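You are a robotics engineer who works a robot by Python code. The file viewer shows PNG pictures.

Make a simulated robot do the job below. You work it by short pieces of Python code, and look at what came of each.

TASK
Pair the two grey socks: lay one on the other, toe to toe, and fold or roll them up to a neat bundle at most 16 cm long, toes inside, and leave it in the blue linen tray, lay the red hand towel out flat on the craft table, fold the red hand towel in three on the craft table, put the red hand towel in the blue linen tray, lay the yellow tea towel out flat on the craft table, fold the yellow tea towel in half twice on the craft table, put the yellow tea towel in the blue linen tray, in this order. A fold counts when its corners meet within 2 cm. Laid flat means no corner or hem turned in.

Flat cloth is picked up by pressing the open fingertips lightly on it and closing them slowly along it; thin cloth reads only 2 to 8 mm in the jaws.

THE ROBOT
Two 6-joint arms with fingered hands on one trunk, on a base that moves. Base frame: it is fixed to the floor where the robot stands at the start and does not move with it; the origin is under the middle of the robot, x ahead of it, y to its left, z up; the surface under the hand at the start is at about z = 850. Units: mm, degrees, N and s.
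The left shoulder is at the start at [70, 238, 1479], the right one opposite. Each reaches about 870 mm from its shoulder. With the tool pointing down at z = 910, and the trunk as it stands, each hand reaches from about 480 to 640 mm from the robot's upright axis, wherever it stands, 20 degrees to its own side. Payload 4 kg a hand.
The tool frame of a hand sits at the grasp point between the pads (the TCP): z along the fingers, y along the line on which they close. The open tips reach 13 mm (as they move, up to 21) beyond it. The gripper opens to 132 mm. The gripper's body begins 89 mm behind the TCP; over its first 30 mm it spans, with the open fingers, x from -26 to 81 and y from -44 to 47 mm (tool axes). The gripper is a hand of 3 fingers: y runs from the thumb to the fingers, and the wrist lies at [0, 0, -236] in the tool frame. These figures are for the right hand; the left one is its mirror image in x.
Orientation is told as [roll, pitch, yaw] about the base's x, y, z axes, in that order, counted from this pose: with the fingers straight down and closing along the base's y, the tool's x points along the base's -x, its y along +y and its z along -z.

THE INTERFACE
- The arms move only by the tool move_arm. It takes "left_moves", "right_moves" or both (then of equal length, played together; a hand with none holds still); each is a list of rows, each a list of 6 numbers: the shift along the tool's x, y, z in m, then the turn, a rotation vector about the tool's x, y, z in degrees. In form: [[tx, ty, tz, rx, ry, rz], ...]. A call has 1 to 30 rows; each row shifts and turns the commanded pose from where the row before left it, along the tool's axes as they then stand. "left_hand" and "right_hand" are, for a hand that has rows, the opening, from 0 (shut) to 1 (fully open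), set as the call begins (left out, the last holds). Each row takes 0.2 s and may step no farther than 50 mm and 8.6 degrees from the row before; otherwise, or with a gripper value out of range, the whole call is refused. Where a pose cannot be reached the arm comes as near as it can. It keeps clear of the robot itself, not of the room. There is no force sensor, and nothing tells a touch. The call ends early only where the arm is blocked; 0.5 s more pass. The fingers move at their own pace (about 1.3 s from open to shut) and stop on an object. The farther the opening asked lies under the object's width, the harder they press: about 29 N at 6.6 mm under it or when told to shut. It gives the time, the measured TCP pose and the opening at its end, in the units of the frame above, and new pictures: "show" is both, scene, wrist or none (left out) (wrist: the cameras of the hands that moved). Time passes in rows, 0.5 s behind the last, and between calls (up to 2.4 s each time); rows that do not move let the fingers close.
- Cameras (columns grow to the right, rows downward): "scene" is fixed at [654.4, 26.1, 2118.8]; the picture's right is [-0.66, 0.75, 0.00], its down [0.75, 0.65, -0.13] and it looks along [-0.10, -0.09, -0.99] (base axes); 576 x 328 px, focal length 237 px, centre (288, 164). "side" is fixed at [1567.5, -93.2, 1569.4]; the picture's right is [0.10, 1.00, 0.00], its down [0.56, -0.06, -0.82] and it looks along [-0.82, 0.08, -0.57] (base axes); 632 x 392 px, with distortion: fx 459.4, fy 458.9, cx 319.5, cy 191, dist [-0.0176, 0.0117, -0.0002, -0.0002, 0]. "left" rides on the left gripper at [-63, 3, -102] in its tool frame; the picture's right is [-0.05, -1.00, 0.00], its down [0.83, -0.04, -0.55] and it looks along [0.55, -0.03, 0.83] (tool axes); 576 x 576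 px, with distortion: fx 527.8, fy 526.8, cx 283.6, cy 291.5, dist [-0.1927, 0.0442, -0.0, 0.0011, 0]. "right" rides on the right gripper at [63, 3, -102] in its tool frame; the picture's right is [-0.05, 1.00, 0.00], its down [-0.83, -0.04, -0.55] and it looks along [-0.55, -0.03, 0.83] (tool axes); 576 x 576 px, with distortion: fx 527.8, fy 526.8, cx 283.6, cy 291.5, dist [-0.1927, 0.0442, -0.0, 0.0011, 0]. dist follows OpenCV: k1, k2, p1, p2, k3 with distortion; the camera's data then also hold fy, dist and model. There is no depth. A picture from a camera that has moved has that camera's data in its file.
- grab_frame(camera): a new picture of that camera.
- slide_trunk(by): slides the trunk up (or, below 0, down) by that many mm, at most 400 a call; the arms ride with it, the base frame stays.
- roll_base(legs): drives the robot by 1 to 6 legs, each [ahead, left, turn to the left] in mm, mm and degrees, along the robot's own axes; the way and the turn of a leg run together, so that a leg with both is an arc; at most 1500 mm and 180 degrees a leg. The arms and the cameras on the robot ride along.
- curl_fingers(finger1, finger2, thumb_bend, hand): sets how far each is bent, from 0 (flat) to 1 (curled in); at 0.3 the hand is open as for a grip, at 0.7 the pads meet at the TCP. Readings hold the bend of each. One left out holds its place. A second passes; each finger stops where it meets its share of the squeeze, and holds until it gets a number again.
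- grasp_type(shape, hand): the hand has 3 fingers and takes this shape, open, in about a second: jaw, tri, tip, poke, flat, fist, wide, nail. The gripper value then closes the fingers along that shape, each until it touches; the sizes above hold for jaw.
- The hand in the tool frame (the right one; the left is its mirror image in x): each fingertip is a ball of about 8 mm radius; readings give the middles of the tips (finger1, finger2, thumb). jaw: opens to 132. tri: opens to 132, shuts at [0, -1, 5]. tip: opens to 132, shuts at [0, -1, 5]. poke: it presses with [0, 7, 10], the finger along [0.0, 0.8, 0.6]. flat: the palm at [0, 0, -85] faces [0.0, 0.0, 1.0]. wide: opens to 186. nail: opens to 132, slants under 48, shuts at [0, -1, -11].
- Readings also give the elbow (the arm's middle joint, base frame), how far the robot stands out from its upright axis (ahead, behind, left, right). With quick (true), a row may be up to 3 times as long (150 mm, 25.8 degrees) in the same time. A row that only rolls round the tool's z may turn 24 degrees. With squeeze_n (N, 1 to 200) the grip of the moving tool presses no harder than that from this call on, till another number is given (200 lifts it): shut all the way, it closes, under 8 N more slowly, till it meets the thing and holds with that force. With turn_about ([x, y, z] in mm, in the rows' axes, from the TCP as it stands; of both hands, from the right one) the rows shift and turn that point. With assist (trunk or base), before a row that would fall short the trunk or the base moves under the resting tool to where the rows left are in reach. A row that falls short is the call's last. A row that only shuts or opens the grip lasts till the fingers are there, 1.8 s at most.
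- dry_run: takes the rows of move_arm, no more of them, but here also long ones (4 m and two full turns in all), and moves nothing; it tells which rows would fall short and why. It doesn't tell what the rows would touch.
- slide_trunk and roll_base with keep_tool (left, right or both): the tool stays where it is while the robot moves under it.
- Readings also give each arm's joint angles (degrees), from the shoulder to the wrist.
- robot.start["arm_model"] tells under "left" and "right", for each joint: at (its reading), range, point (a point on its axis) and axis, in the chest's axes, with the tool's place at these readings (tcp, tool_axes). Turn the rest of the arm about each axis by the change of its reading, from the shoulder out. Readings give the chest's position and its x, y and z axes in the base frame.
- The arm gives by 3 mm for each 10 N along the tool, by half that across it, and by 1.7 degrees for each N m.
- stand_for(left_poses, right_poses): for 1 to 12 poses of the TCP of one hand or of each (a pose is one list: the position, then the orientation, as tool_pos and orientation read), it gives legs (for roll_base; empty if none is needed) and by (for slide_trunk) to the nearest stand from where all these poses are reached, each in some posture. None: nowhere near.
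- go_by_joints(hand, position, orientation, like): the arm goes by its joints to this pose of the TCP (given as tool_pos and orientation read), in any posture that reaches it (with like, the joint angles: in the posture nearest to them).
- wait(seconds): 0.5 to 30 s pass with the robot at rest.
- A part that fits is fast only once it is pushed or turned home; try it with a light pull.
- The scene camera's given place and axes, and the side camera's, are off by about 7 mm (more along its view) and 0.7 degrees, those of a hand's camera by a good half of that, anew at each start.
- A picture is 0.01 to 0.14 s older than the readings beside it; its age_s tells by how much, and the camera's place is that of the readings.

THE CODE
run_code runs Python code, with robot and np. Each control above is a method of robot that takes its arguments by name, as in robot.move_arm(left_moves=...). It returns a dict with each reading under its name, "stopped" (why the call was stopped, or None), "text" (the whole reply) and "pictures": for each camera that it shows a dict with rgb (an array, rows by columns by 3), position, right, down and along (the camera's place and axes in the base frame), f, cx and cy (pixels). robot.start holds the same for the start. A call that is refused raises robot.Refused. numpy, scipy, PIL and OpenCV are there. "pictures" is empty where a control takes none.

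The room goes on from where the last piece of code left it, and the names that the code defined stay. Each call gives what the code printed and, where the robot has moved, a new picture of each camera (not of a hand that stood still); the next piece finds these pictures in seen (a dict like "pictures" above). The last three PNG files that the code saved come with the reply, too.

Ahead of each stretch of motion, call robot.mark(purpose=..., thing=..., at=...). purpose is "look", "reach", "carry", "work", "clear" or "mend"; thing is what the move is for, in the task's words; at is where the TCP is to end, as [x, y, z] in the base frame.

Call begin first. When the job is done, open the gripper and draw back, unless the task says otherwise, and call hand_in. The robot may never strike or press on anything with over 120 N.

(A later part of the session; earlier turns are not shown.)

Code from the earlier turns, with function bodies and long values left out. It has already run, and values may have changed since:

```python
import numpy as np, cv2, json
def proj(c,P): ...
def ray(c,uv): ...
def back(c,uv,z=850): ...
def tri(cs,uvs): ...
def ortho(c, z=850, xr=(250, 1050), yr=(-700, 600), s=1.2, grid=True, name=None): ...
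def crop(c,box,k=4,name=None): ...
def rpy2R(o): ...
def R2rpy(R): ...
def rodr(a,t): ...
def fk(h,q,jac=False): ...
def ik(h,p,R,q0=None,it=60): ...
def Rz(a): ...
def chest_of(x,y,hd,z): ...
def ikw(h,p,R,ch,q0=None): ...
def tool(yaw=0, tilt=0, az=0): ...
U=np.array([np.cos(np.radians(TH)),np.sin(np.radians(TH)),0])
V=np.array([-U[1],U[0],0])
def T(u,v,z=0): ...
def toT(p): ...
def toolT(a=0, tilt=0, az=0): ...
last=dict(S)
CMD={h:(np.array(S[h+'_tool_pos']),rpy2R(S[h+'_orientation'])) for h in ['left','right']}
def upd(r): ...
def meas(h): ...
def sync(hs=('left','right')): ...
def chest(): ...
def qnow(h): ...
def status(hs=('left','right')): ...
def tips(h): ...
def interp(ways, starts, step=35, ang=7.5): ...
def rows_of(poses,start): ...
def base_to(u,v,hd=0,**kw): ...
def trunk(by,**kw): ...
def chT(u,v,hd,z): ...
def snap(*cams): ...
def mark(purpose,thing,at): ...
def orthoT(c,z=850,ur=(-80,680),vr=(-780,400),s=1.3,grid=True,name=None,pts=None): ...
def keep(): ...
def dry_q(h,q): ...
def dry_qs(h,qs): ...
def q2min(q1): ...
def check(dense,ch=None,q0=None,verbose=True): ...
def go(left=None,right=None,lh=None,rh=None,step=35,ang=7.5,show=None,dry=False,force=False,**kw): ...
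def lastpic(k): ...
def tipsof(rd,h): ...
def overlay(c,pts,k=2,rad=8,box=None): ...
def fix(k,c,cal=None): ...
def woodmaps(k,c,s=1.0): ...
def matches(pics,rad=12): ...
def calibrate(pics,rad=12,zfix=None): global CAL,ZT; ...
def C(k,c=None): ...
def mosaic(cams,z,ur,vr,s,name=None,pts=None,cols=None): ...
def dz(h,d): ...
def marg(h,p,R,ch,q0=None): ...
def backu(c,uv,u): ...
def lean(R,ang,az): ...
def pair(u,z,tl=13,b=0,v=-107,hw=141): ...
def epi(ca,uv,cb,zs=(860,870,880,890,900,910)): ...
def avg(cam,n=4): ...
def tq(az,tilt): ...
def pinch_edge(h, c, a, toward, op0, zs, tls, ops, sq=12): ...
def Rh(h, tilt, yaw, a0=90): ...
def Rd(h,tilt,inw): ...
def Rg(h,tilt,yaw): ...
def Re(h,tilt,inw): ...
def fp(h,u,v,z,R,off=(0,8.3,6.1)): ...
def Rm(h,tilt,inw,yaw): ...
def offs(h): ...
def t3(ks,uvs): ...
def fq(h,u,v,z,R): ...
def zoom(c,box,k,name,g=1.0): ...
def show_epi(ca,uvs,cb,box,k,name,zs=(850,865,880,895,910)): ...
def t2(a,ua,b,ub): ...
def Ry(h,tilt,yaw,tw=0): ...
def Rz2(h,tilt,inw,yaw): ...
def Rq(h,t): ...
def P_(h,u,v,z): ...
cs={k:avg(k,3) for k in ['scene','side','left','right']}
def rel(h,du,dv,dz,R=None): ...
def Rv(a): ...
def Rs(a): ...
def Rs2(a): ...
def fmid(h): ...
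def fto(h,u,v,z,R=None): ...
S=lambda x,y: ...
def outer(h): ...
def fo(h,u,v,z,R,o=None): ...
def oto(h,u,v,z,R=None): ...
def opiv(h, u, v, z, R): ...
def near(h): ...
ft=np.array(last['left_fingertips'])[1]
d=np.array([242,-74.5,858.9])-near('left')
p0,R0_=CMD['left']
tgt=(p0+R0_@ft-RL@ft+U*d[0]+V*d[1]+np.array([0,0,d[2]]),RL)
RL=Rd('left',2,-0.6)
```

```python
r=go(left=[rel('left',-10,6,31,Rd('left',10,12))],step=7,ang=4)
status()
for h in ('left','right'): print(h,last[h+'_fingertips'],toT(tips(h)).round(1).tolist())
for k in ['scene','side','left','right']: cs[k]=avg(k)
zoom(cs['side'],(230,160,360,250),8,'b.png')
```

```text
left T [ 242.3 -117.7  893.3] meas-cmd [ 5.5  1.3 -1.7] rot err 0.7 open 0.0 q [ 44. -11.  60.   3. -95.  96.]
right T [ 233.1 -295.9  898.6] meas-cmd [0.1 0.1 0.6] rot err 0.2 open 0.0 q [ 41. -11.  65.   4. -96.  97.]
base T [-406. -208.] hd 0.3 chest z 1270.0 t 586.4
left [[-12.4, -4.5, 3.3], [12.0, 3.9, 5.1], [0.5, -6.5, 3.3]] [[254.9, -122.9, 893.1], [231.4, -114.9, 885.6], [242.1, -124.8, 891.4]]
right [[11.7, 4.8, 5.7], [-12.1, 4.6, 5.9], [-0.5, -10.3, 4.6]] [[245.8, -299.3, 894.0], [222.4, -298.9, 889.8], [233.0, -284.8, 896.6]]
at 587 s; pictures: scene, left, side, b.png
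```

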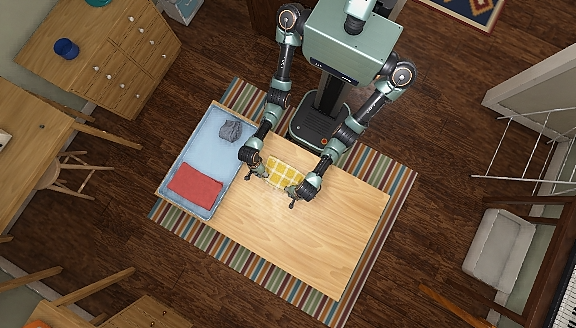

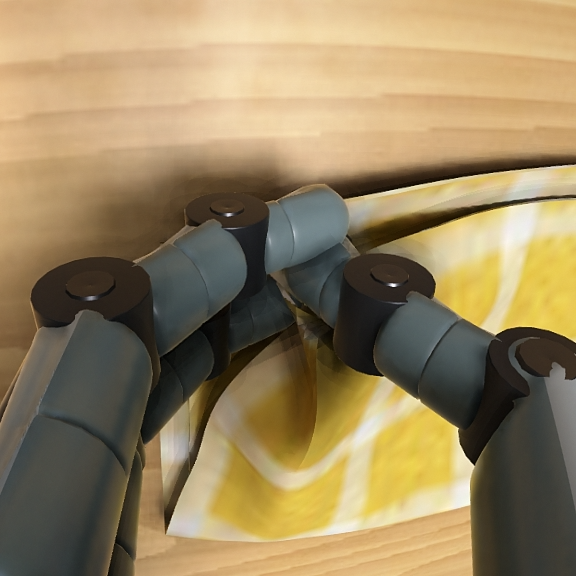

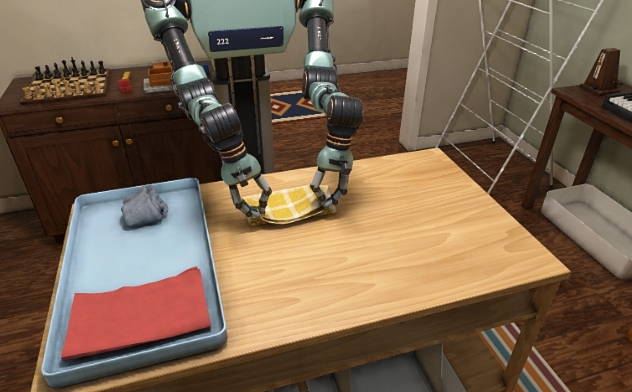

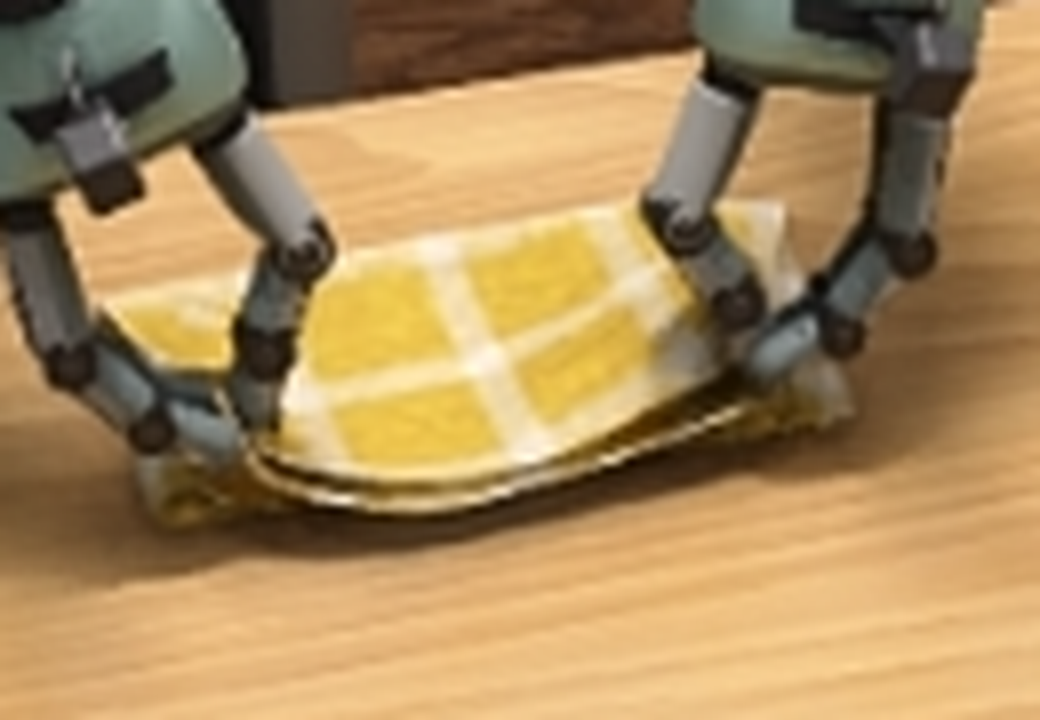

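```python
oL=np.array([5.,1.,-2.]); oR=np.array([1.,0.5,0.])
WL=[(P_('left',214,-116,924),Rd('left',20,19)),(P_('left',174,-115.5,943),Rd('left',28,25))]
WR=[(P_('right',206,-300,926),Rd('right',20,19)),(P_('right',170,-303,943),Rd('right',28,25))]
mark('mend','yellow tea towel',WL[-1][0])
r=go(left=WL,right=WR,step=11,ang=4)
status()
for h in ('left','right'): print(h,toT(tips(h)).round(1).tolist())
for k in ['scene','side','left','right']: cs[k]=avg(k)
zoom(cs['side'],(230,150,360,240),8,'b.png')
mosaic([cs['scene'],cs['side'],cs['left'],cs['right']],854,(60,300),(-380,-30),1.9,name='c.png',cols=2)
```

```text
left T [ 176.4 -117.2  944.4] meas-cmd [ 7.4  0.8 -0.6] rot err 1.2 open 0.0 q [ 22.  -8. 101.  17. -96.  90.]
right T [ 169.2 -304.2  941.7] meas-cmd [ 0.3 -0.7 -1.3] rot err 0.4 open 0.0 q [ 19.  -9. 104.  16. -95.  90.]
base T [-406. -208.] hd 0.3 chest z 1270.6 t 588.8
left [[187.9, -122.9, 949.1], [168.6, -115.8, 933.3], [176.0, -124.5, 944.0]]
right [[182.9, -306.3, 940.9], [162.0, -305.9, 929.5], [168.7, -293.0, 941.6]]
at 589 s; pictures: scene, right, left, side, b.png, c.png
```

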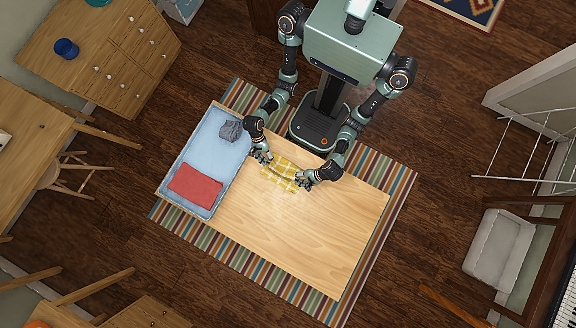

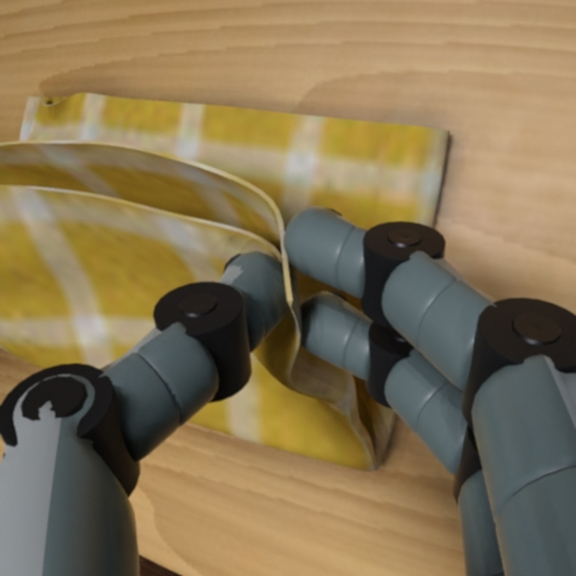

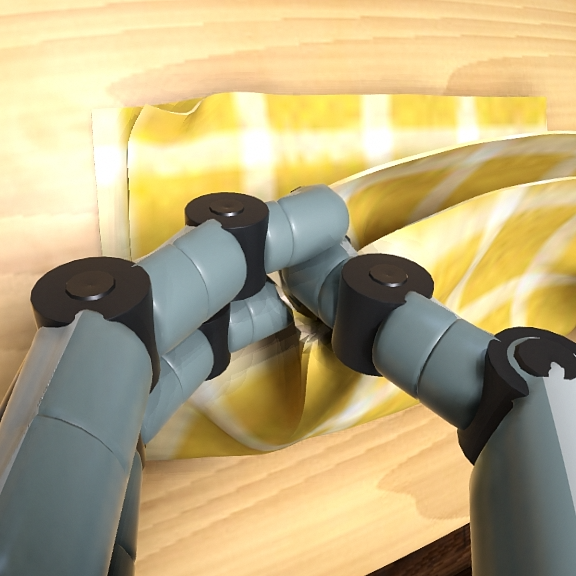

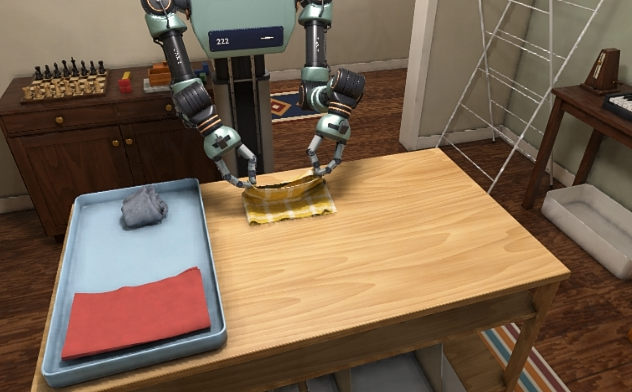

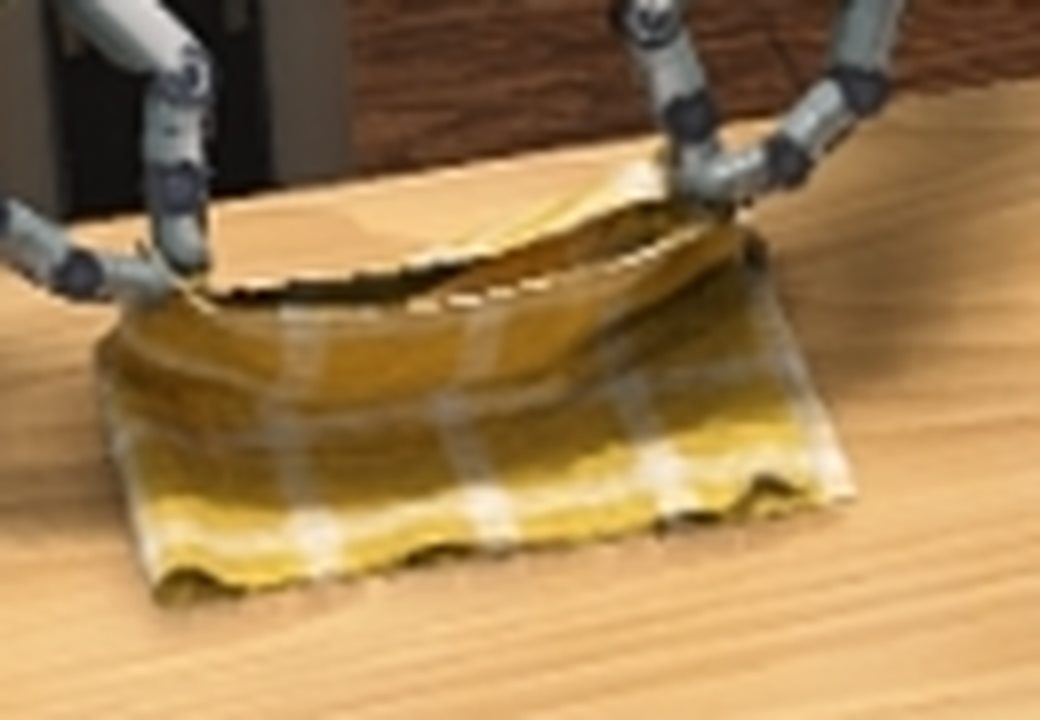

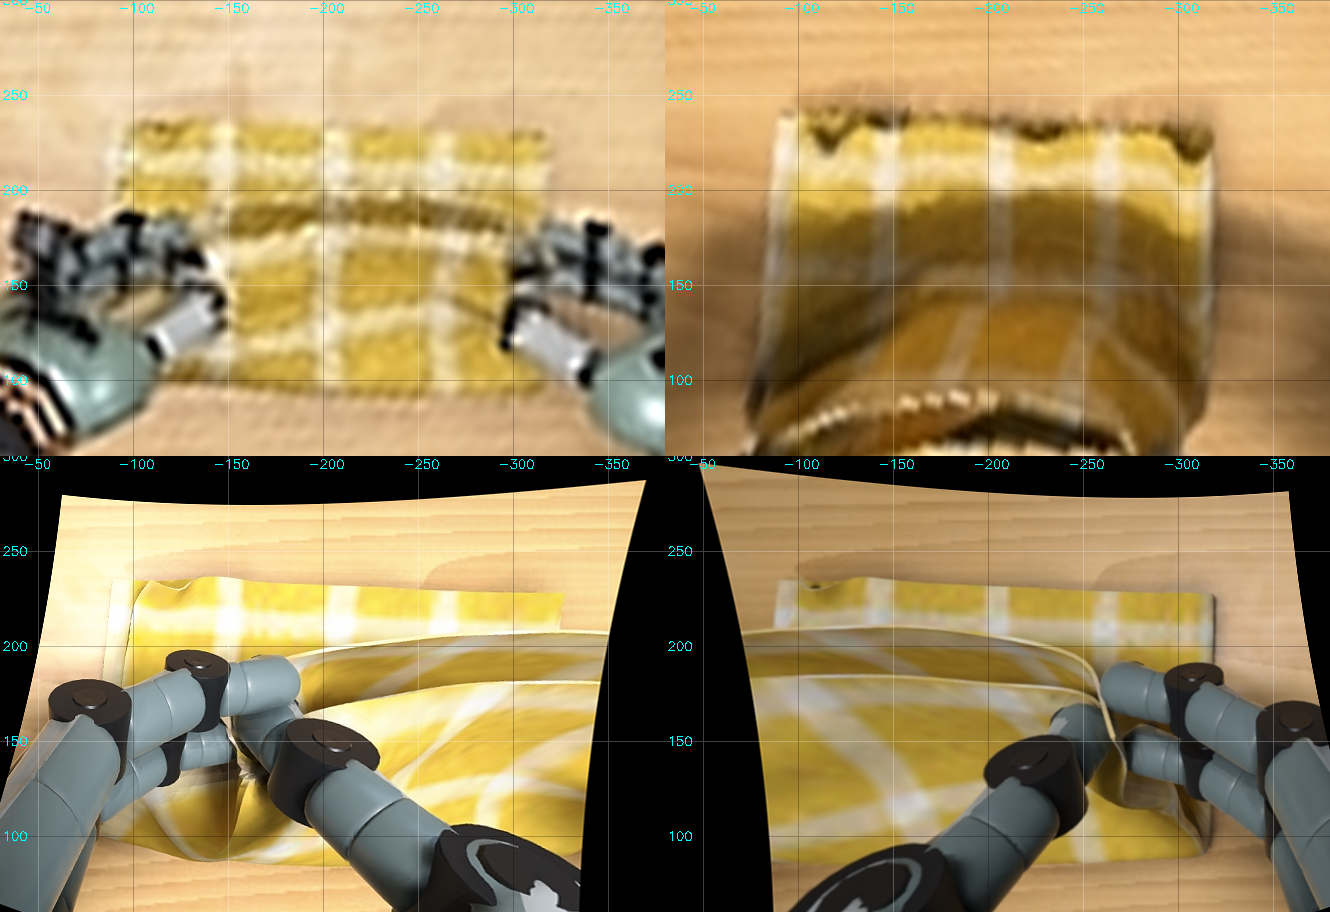

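```python
def tto(h,u,v,z,R,o=None):
    ft=np.array(last[h+'_fingertips'])[2]; o=offs(h) if o is None else np.array(o)
    return (T(u-o[0],v-o[1],z-o[2])-R@ft,R)
WL=[tto('left',203,-129,924,Rd('left',19,19),(5,0,-1)),tto('left',224,-134,888,Rd('left',6,8),(5,0,-1))]
WR=[tto('right',191,-297,924,Rd('right',19,19),(0,0,0)),tto('right',208,-301,893,Rd('right',8,12),(0,0,0))]
mark('mend','yellow tea towel',WL[-1][0])
r=go(left=WL,right=WR,step=10,ang=4)
status()
for h in ('left','right'): print(h,toT(tips(h)).round(1).tolist())
for k in ['scene','side','left','right']: cs[k]=avg(k)
zoom(cs['side'],(230,160,360,250),8,'b.png')
mosaic([cs['scene'],cs['side'],cs['left'],cs['right']],856,(60,300),(-380,-30),1.9,name='c.png',cols=2)
```

```text
left T [ 223.9 -127.2  888.8] meas-cmd [ 4.6  0.9 -2.6] rot err 1.2 open 0.0 q [ 44. -14.  59.  -3. -99.  98.]
right T [ 206.3 -313.9  895.8] meas-cmd [-1.5 -2.2  0.4] rot err 0.5 open 0.0 q [  37.  -11.   73.    2. -101.   96.]
base T [-406. -208.] hd 0.3 chest z 1271.6 t 591.1
left [[236.4, -132.2, 887.2], [212.5, -123.9, 882.2], [223.6, -134.1, 886.4]]
right [[218.8, -317.5, 891.0], [195.3, -317.1, 887.4], [206.2, -302.9, 893.4]]
at 591 s; pictures: scene, right, left, side, b.png, c.png
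```

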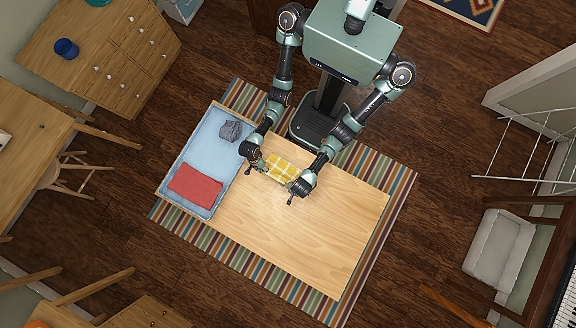

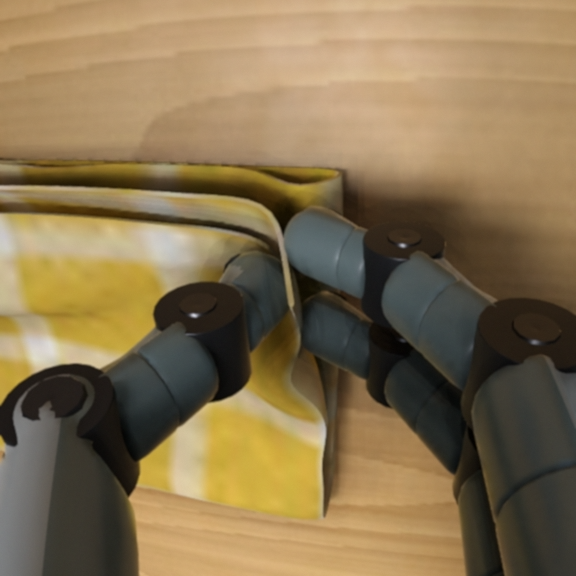

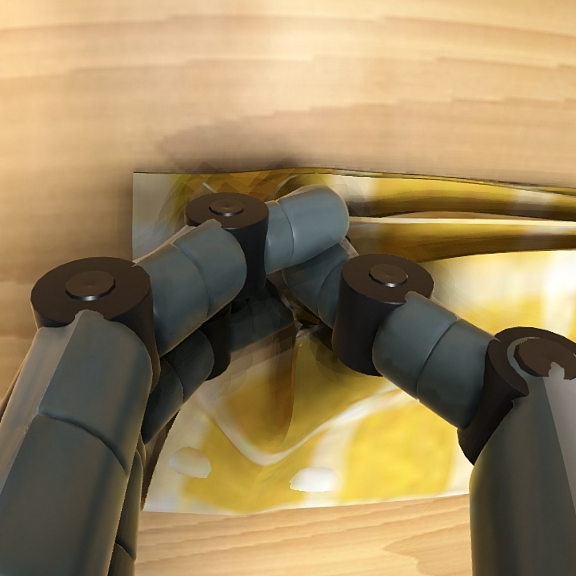

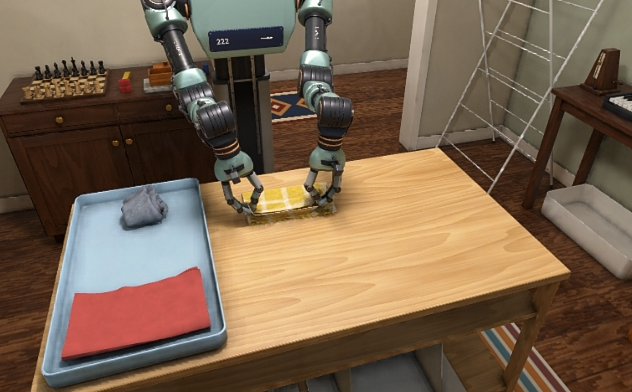

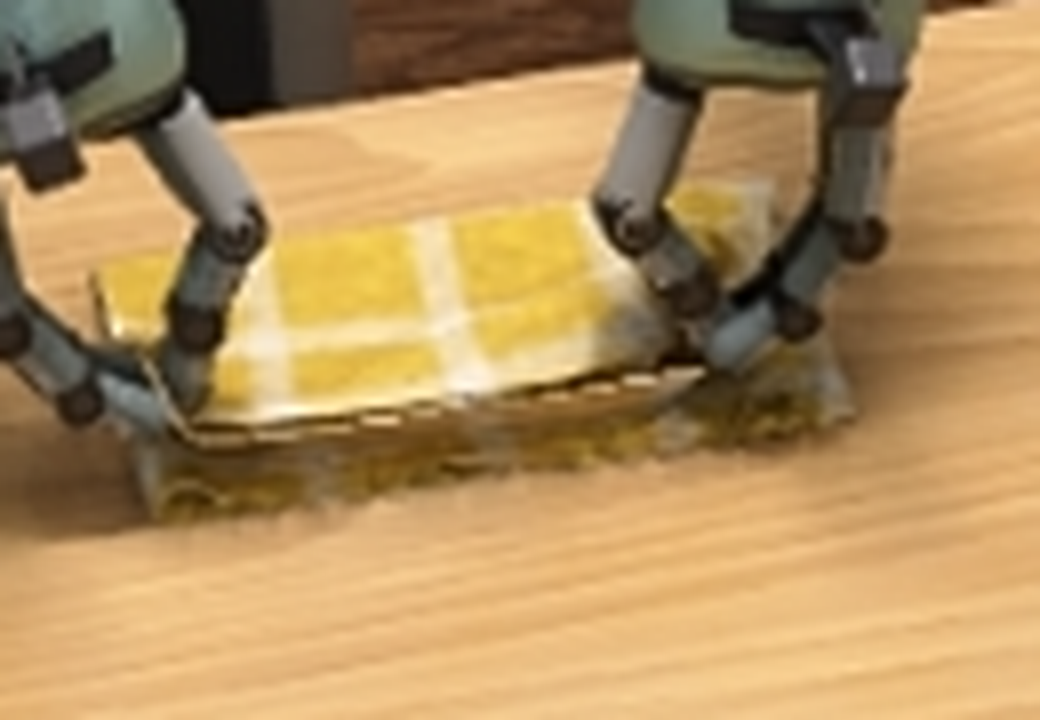

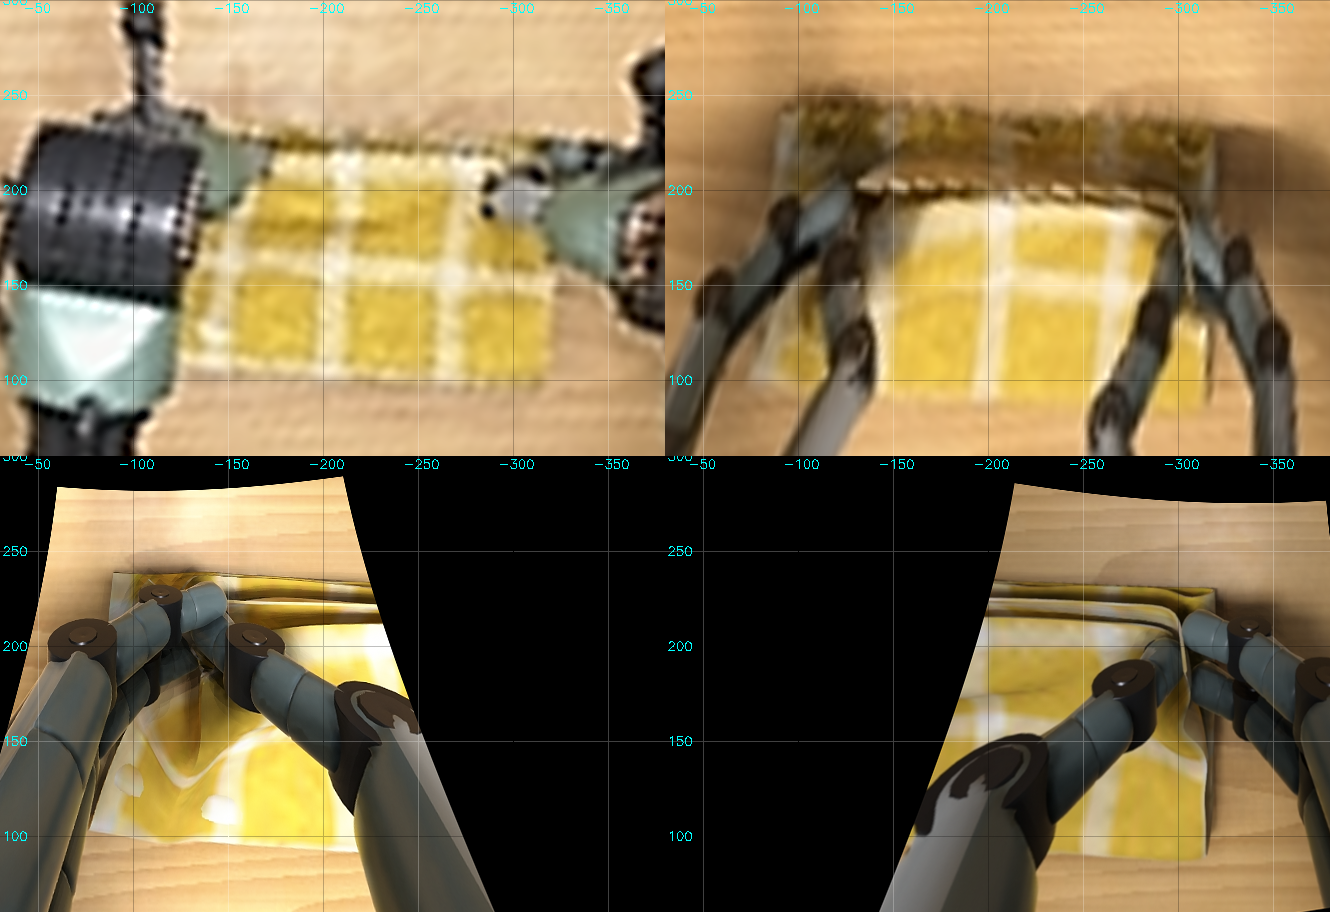

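```python
WL=[tto('left',230.5,-134.5,866.5,Rd('left',1,0))]
WR=[tto('right',213,-302,881,Rd('right',4,12))]
mark('mend','yellow tea towel',WL[-1][0])
r=go(left=WL,right=WR,step=6,ang=4)
status()
for h in ('left','right'): print(h,toT(tips(h)).round(1).tolist())
for k in ['scene','side','left','right']: cs[k]=avg(k)
zoom(cs['side'],(230,160,360,250),8,'b.png')
mosaic([cs['scene'],cs['side'],cs['left'],cs['right']],858,(60,300),(-380,-30),1.9,name='c.png',cols=2)
```

```text
left T [ 232.3 -127.1  869.4] meas-cmd [ 5.7  2.  -3. ] rot err 0.9 open 0.0 q [ 53. -15.  39.  -9. -94. 101.]
right T [ 216.2 -310.9  882.5] meas-cmd [ 0.9  0.4 -0.5] rot err 0.1 open 0.0 q [  42.  -10.   62.    4. -100.   97.]
base T [-406. -208.] hd 0.3 chest z 1271.6 t 593.0
left [[244.7, -131.8, 866.2], [220.4, -123.1, 864.2], [231.7, -133.6, 866.1]]
right [[228.3, -314.4, 876.8], [204.6, -314.2, 874.9], [215.9, -299.9, 880.1]]
at 593 s; pictures: scene, right, left, side, b.png, c.png
```

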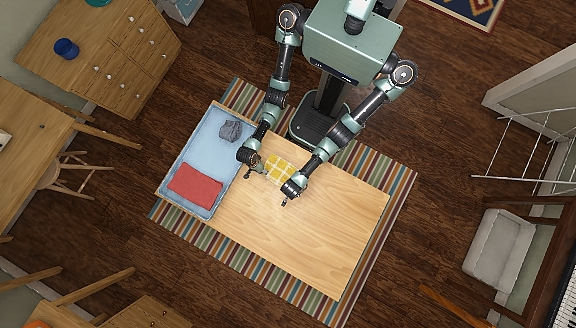

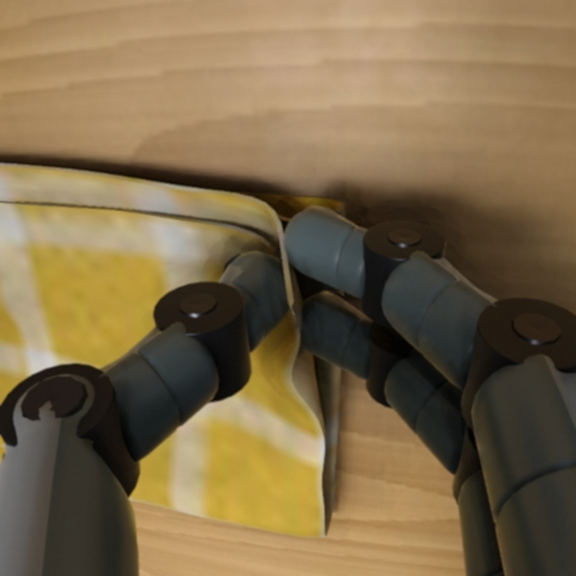

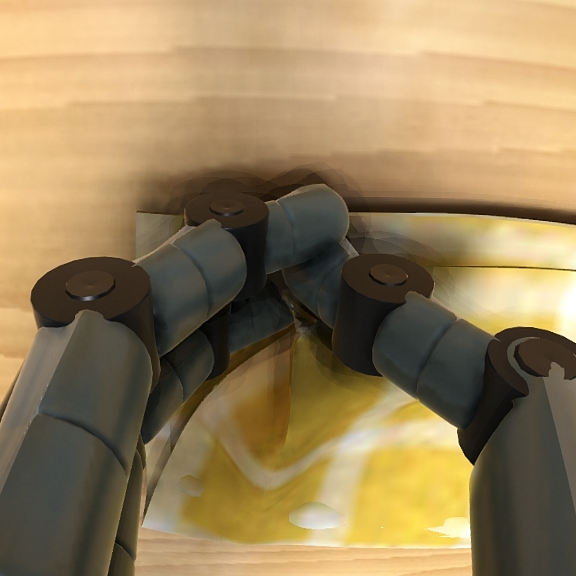

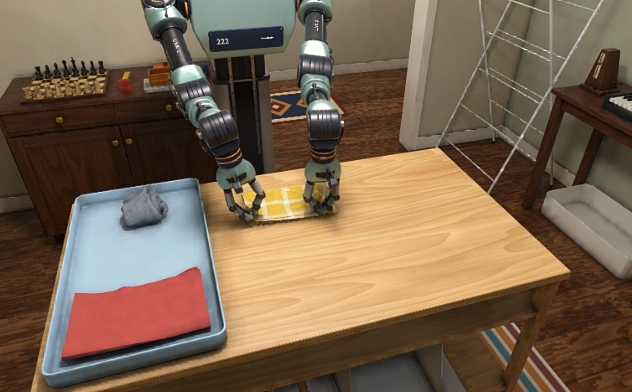

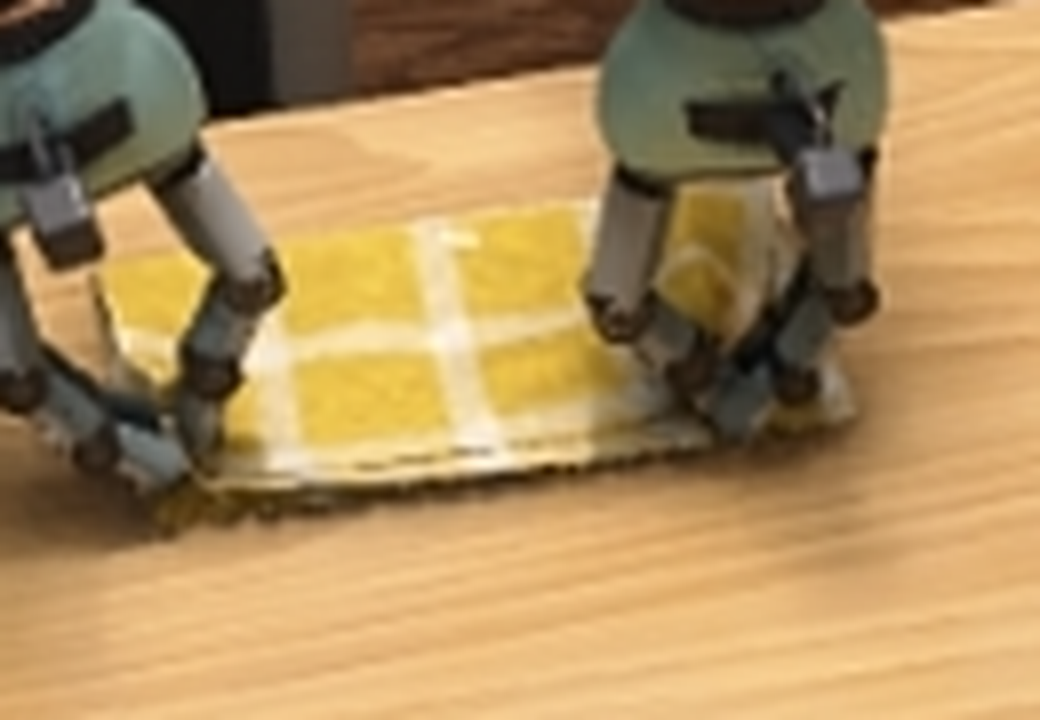

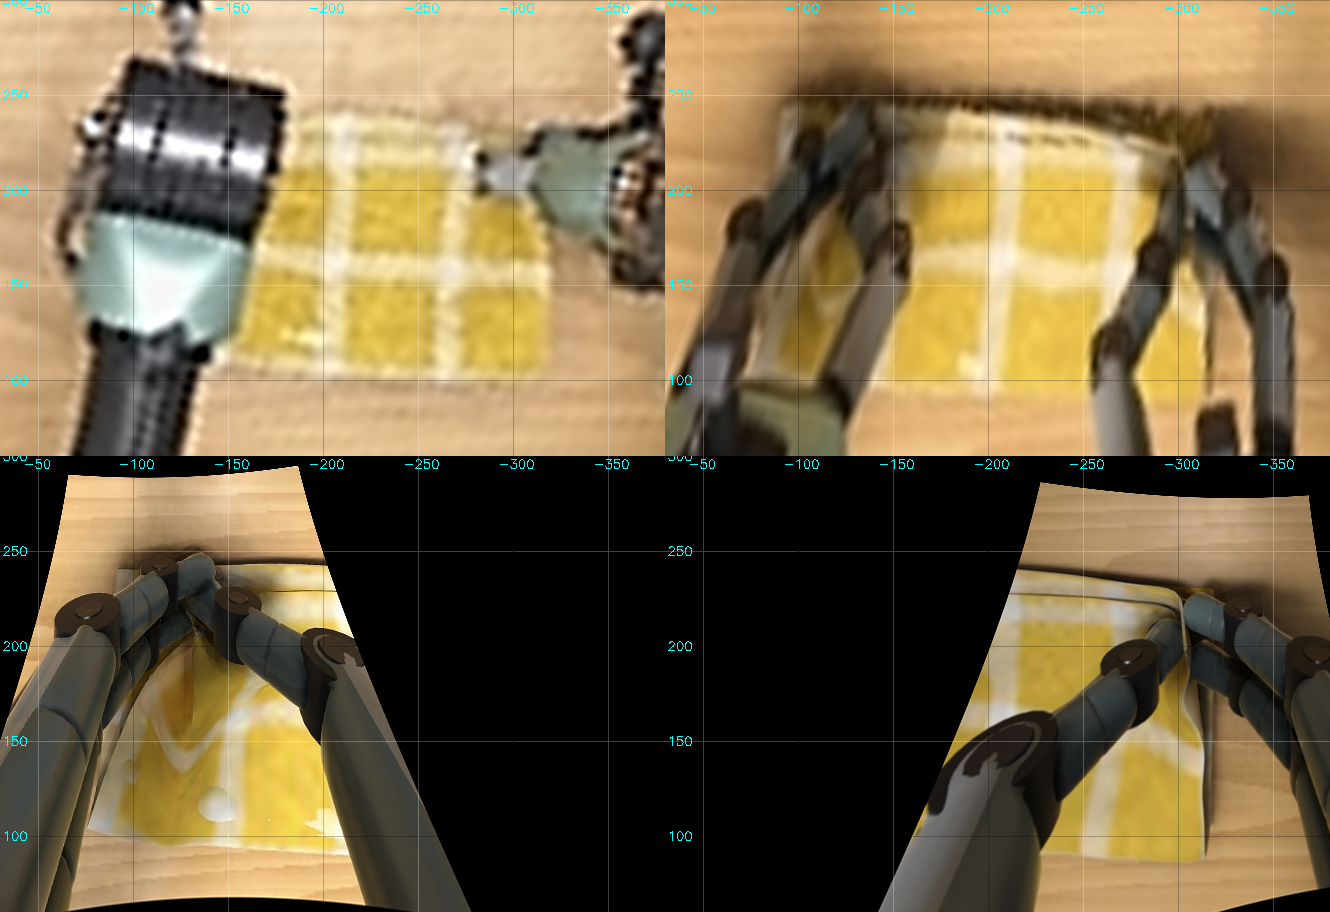

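```python
mark('clear','yellow tea towel',T(225,-105,900))
r=go(left=[rel('left',0,22,0.3),rel('left',0,22,0.3)],right=[rel('right',0,0,7),rel('right',0,0,9)],step=5.6,lh=0.34,rh=0.2)
status()
for h in ('left','right'): print(h,toT(tips(h)).round(1).tolist())
for k in ['scene','side','left','right']: cs[k]=avg(k)
zoom(cs['side'],(230,160,360,250),8,'b.png')
mosaic([cs['left'],cs['right']],857,(60,300),(-380,-30),1.9,name='c.png')
```

```text
left T [ 230.5 -106.6  871.1] meas-cmd [ 4.2  0.2 -1.6] rot err 1.3 open 45.4 q [ 52. -13.  42.  -8. -95.  99.]
right T [ 214.  -311.1  890.7] meas-cmd [-1.2 -0.2 -1.3] rot err 0.1 open 37.9 q [  42.  -10.   63.    4. -101.   97.]
base T [-406. -208.] hd 0.3 chest z 1271.6 t 594.3
left [[242.9, -77.6, 866.1], [218.8, -76.7, 866.6], [229.4, -138.6, 866.4]]
right [[227.0, -336.7, 880.5], [202.6, -336.8, 878.6], [214.2, -283.3, 892.0]]
at 594 s; pictures: scene, right, left, side, b.png, c.png
```

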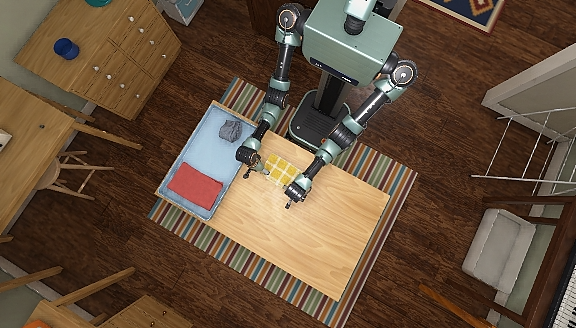

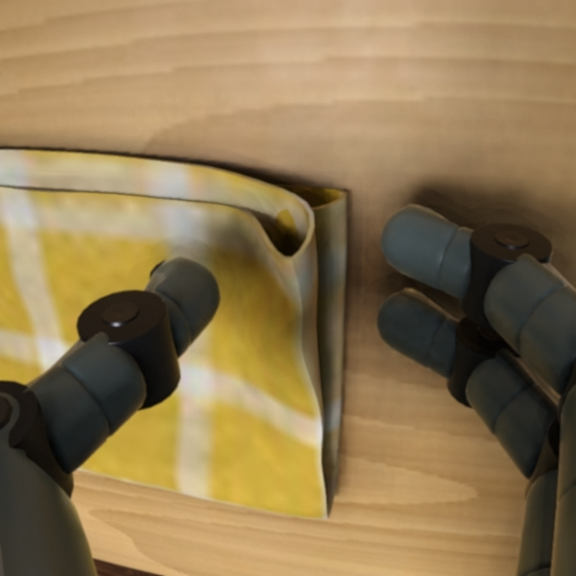

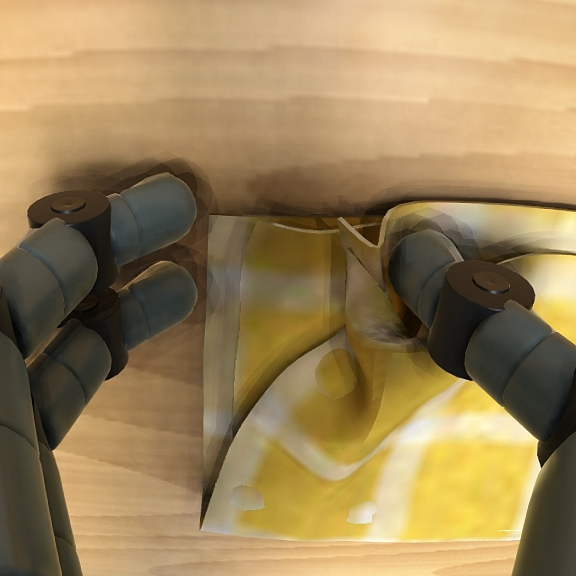

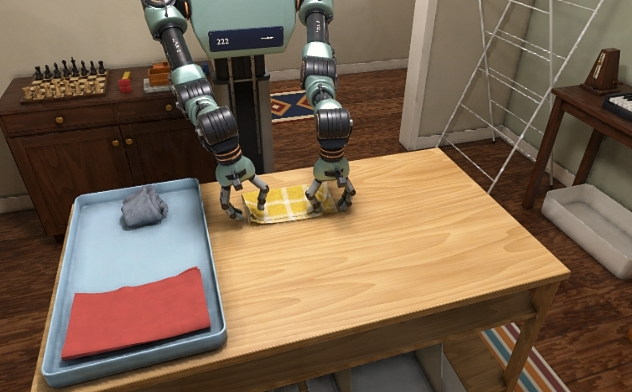

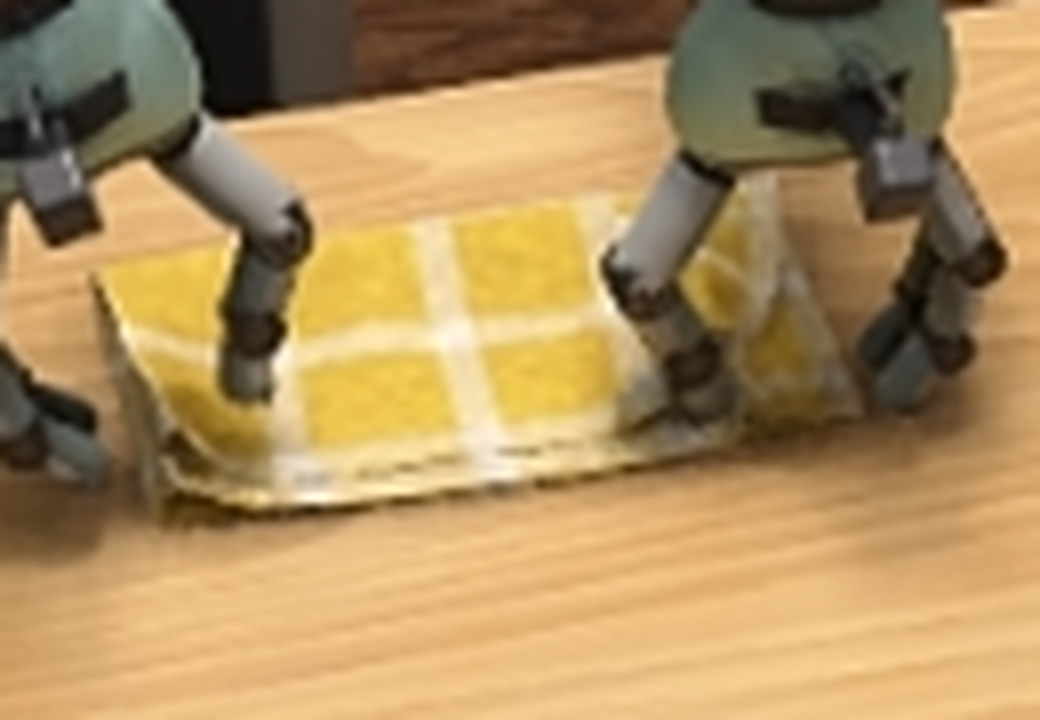

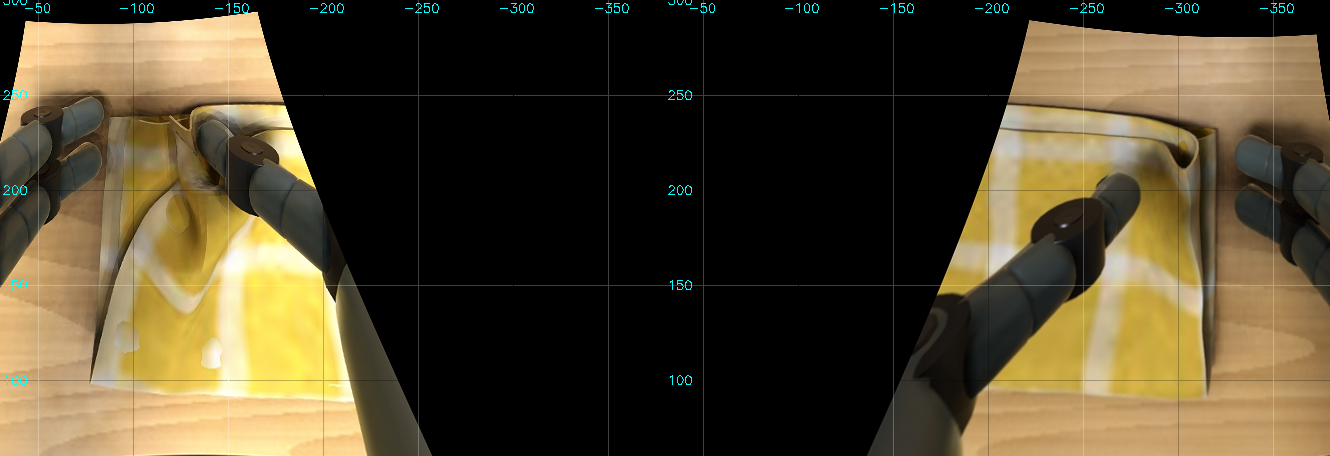

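```python
mark('mend','yellow tea towel',T(226,-140,898))
r=go(left=[rel('left',0,-2,18),rel('left',-4,-30,28)],step=10)
status(['left'])
for h in ('left',): print(h,toT(tips(h)).round(1).tolist())
cs['l0']=cs['left']
for k in ['side','left','right']: cs[k]=avg(k)
zoom(cs['side'],(230,160,360,250),8,'b.png')
zoom(cs['left'],(0,130,400,450),3,'c.png',g=0.8)
```

```text
left T [ 227.2 -136.3  897.8] meas-cmd [ 4.9  0.7 -2.9] rot err 1.1 open 45.4 q [ 53. -17.  44. -10. -99. 101.]
base T [-406. -208.] hd 0.3 chest z 1271.6 t 595.7
left [[239.5, -107.2, 892.9], [215.4, -106.4, 893.3], [226.2, -168.2, 893.0]]
at 596 s; pictures: scene, left, side, b.png, c.png
```

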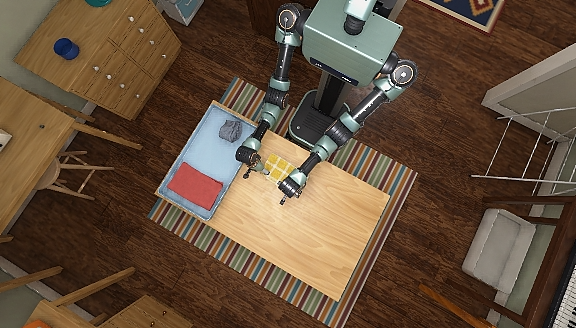

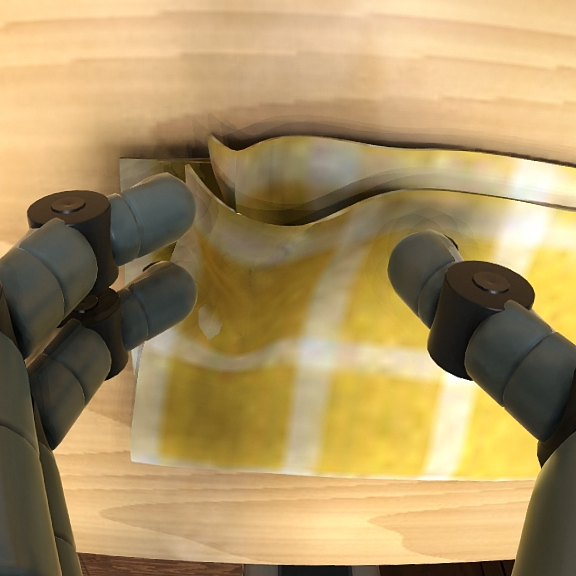

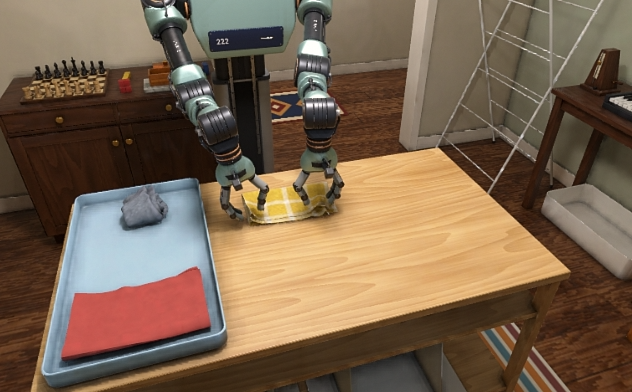

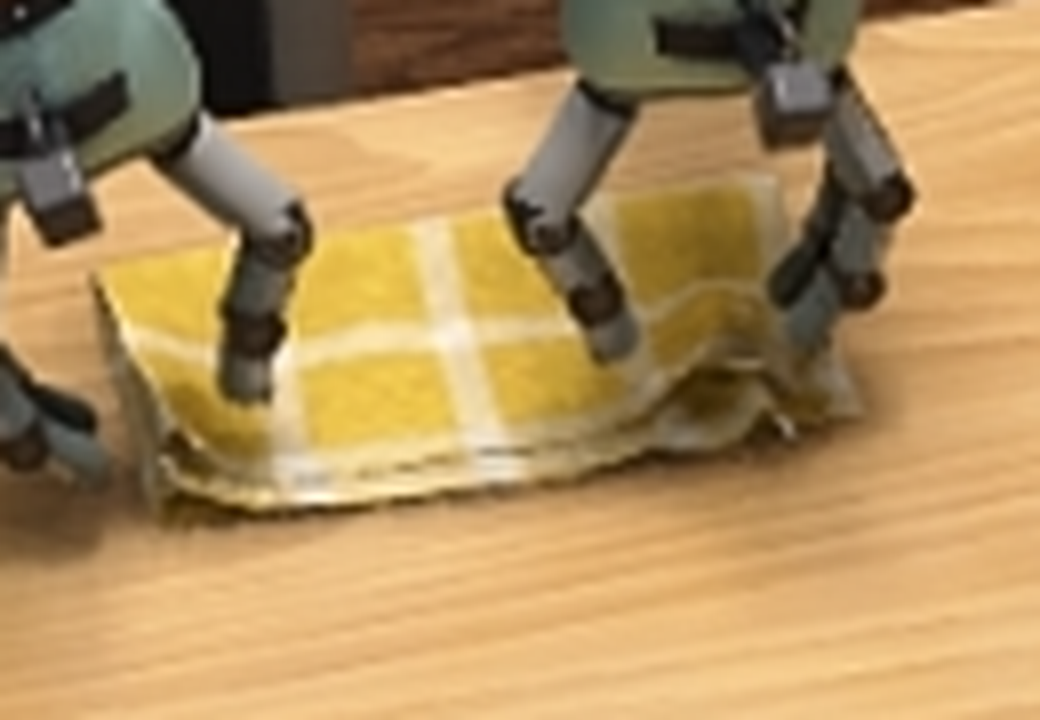

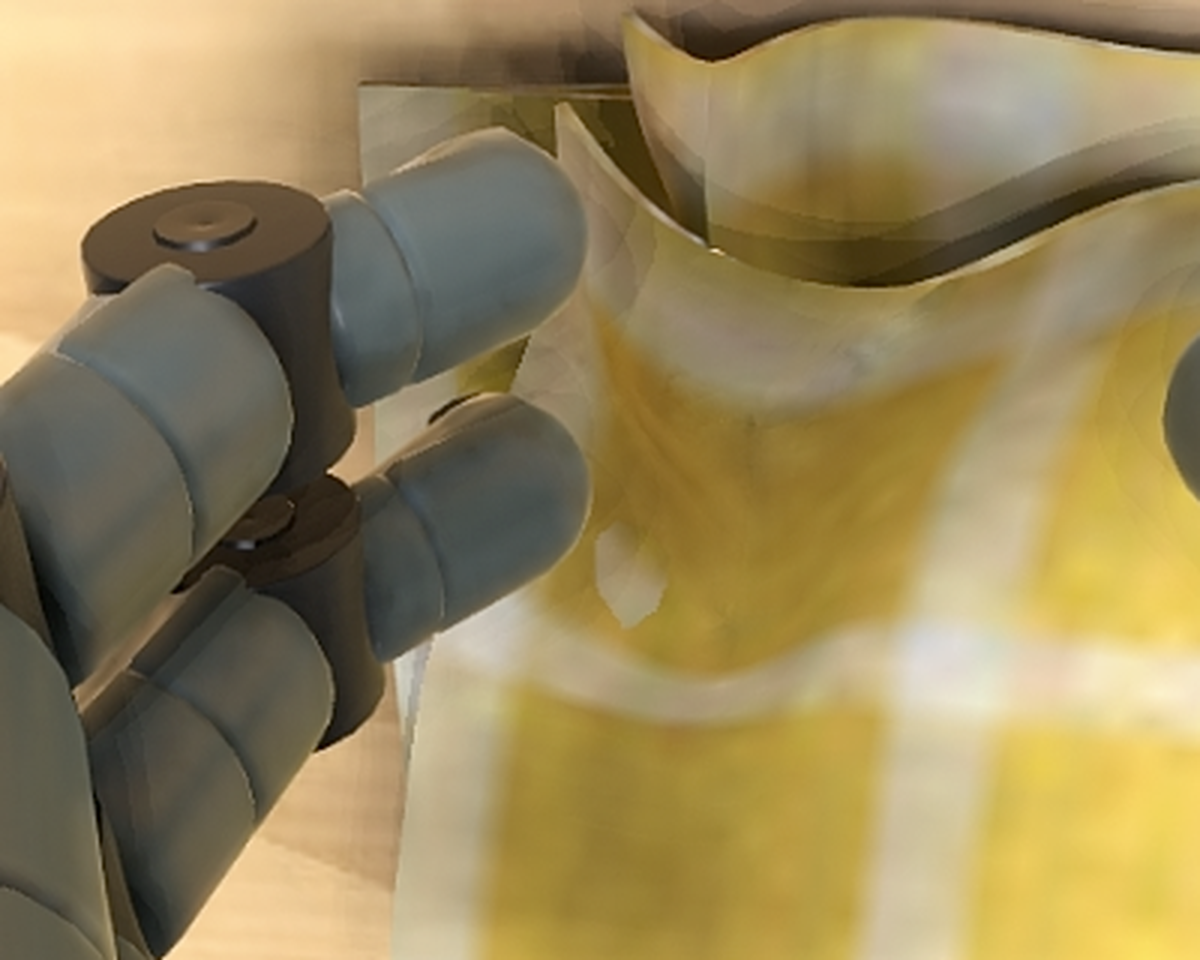

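```python
r=go(left=[rel('left',-0.5,-9,-10),rel('left',-0.5,-9,-29.3)],step=[10,6.5])
print(toT(tips('left')).round(1).tolist(),last['left_fingertips'])
for k in ['left']: cs[k]=avg(k)
zoom(cs['left'],(0,130,400,450),3,'c.png',g=0.8)
```

```text
[[238.9, -116.2, 865.4], [214.9, -115.4, 865.8], [225.6, -177.2, 865.5]] [[-12.0, 29.2, 5.0], [12.1, 29.7, 4.5], [0.6, -32.0, 4.7]]
at 597 s; pictures: scene, left, side, c.png
```

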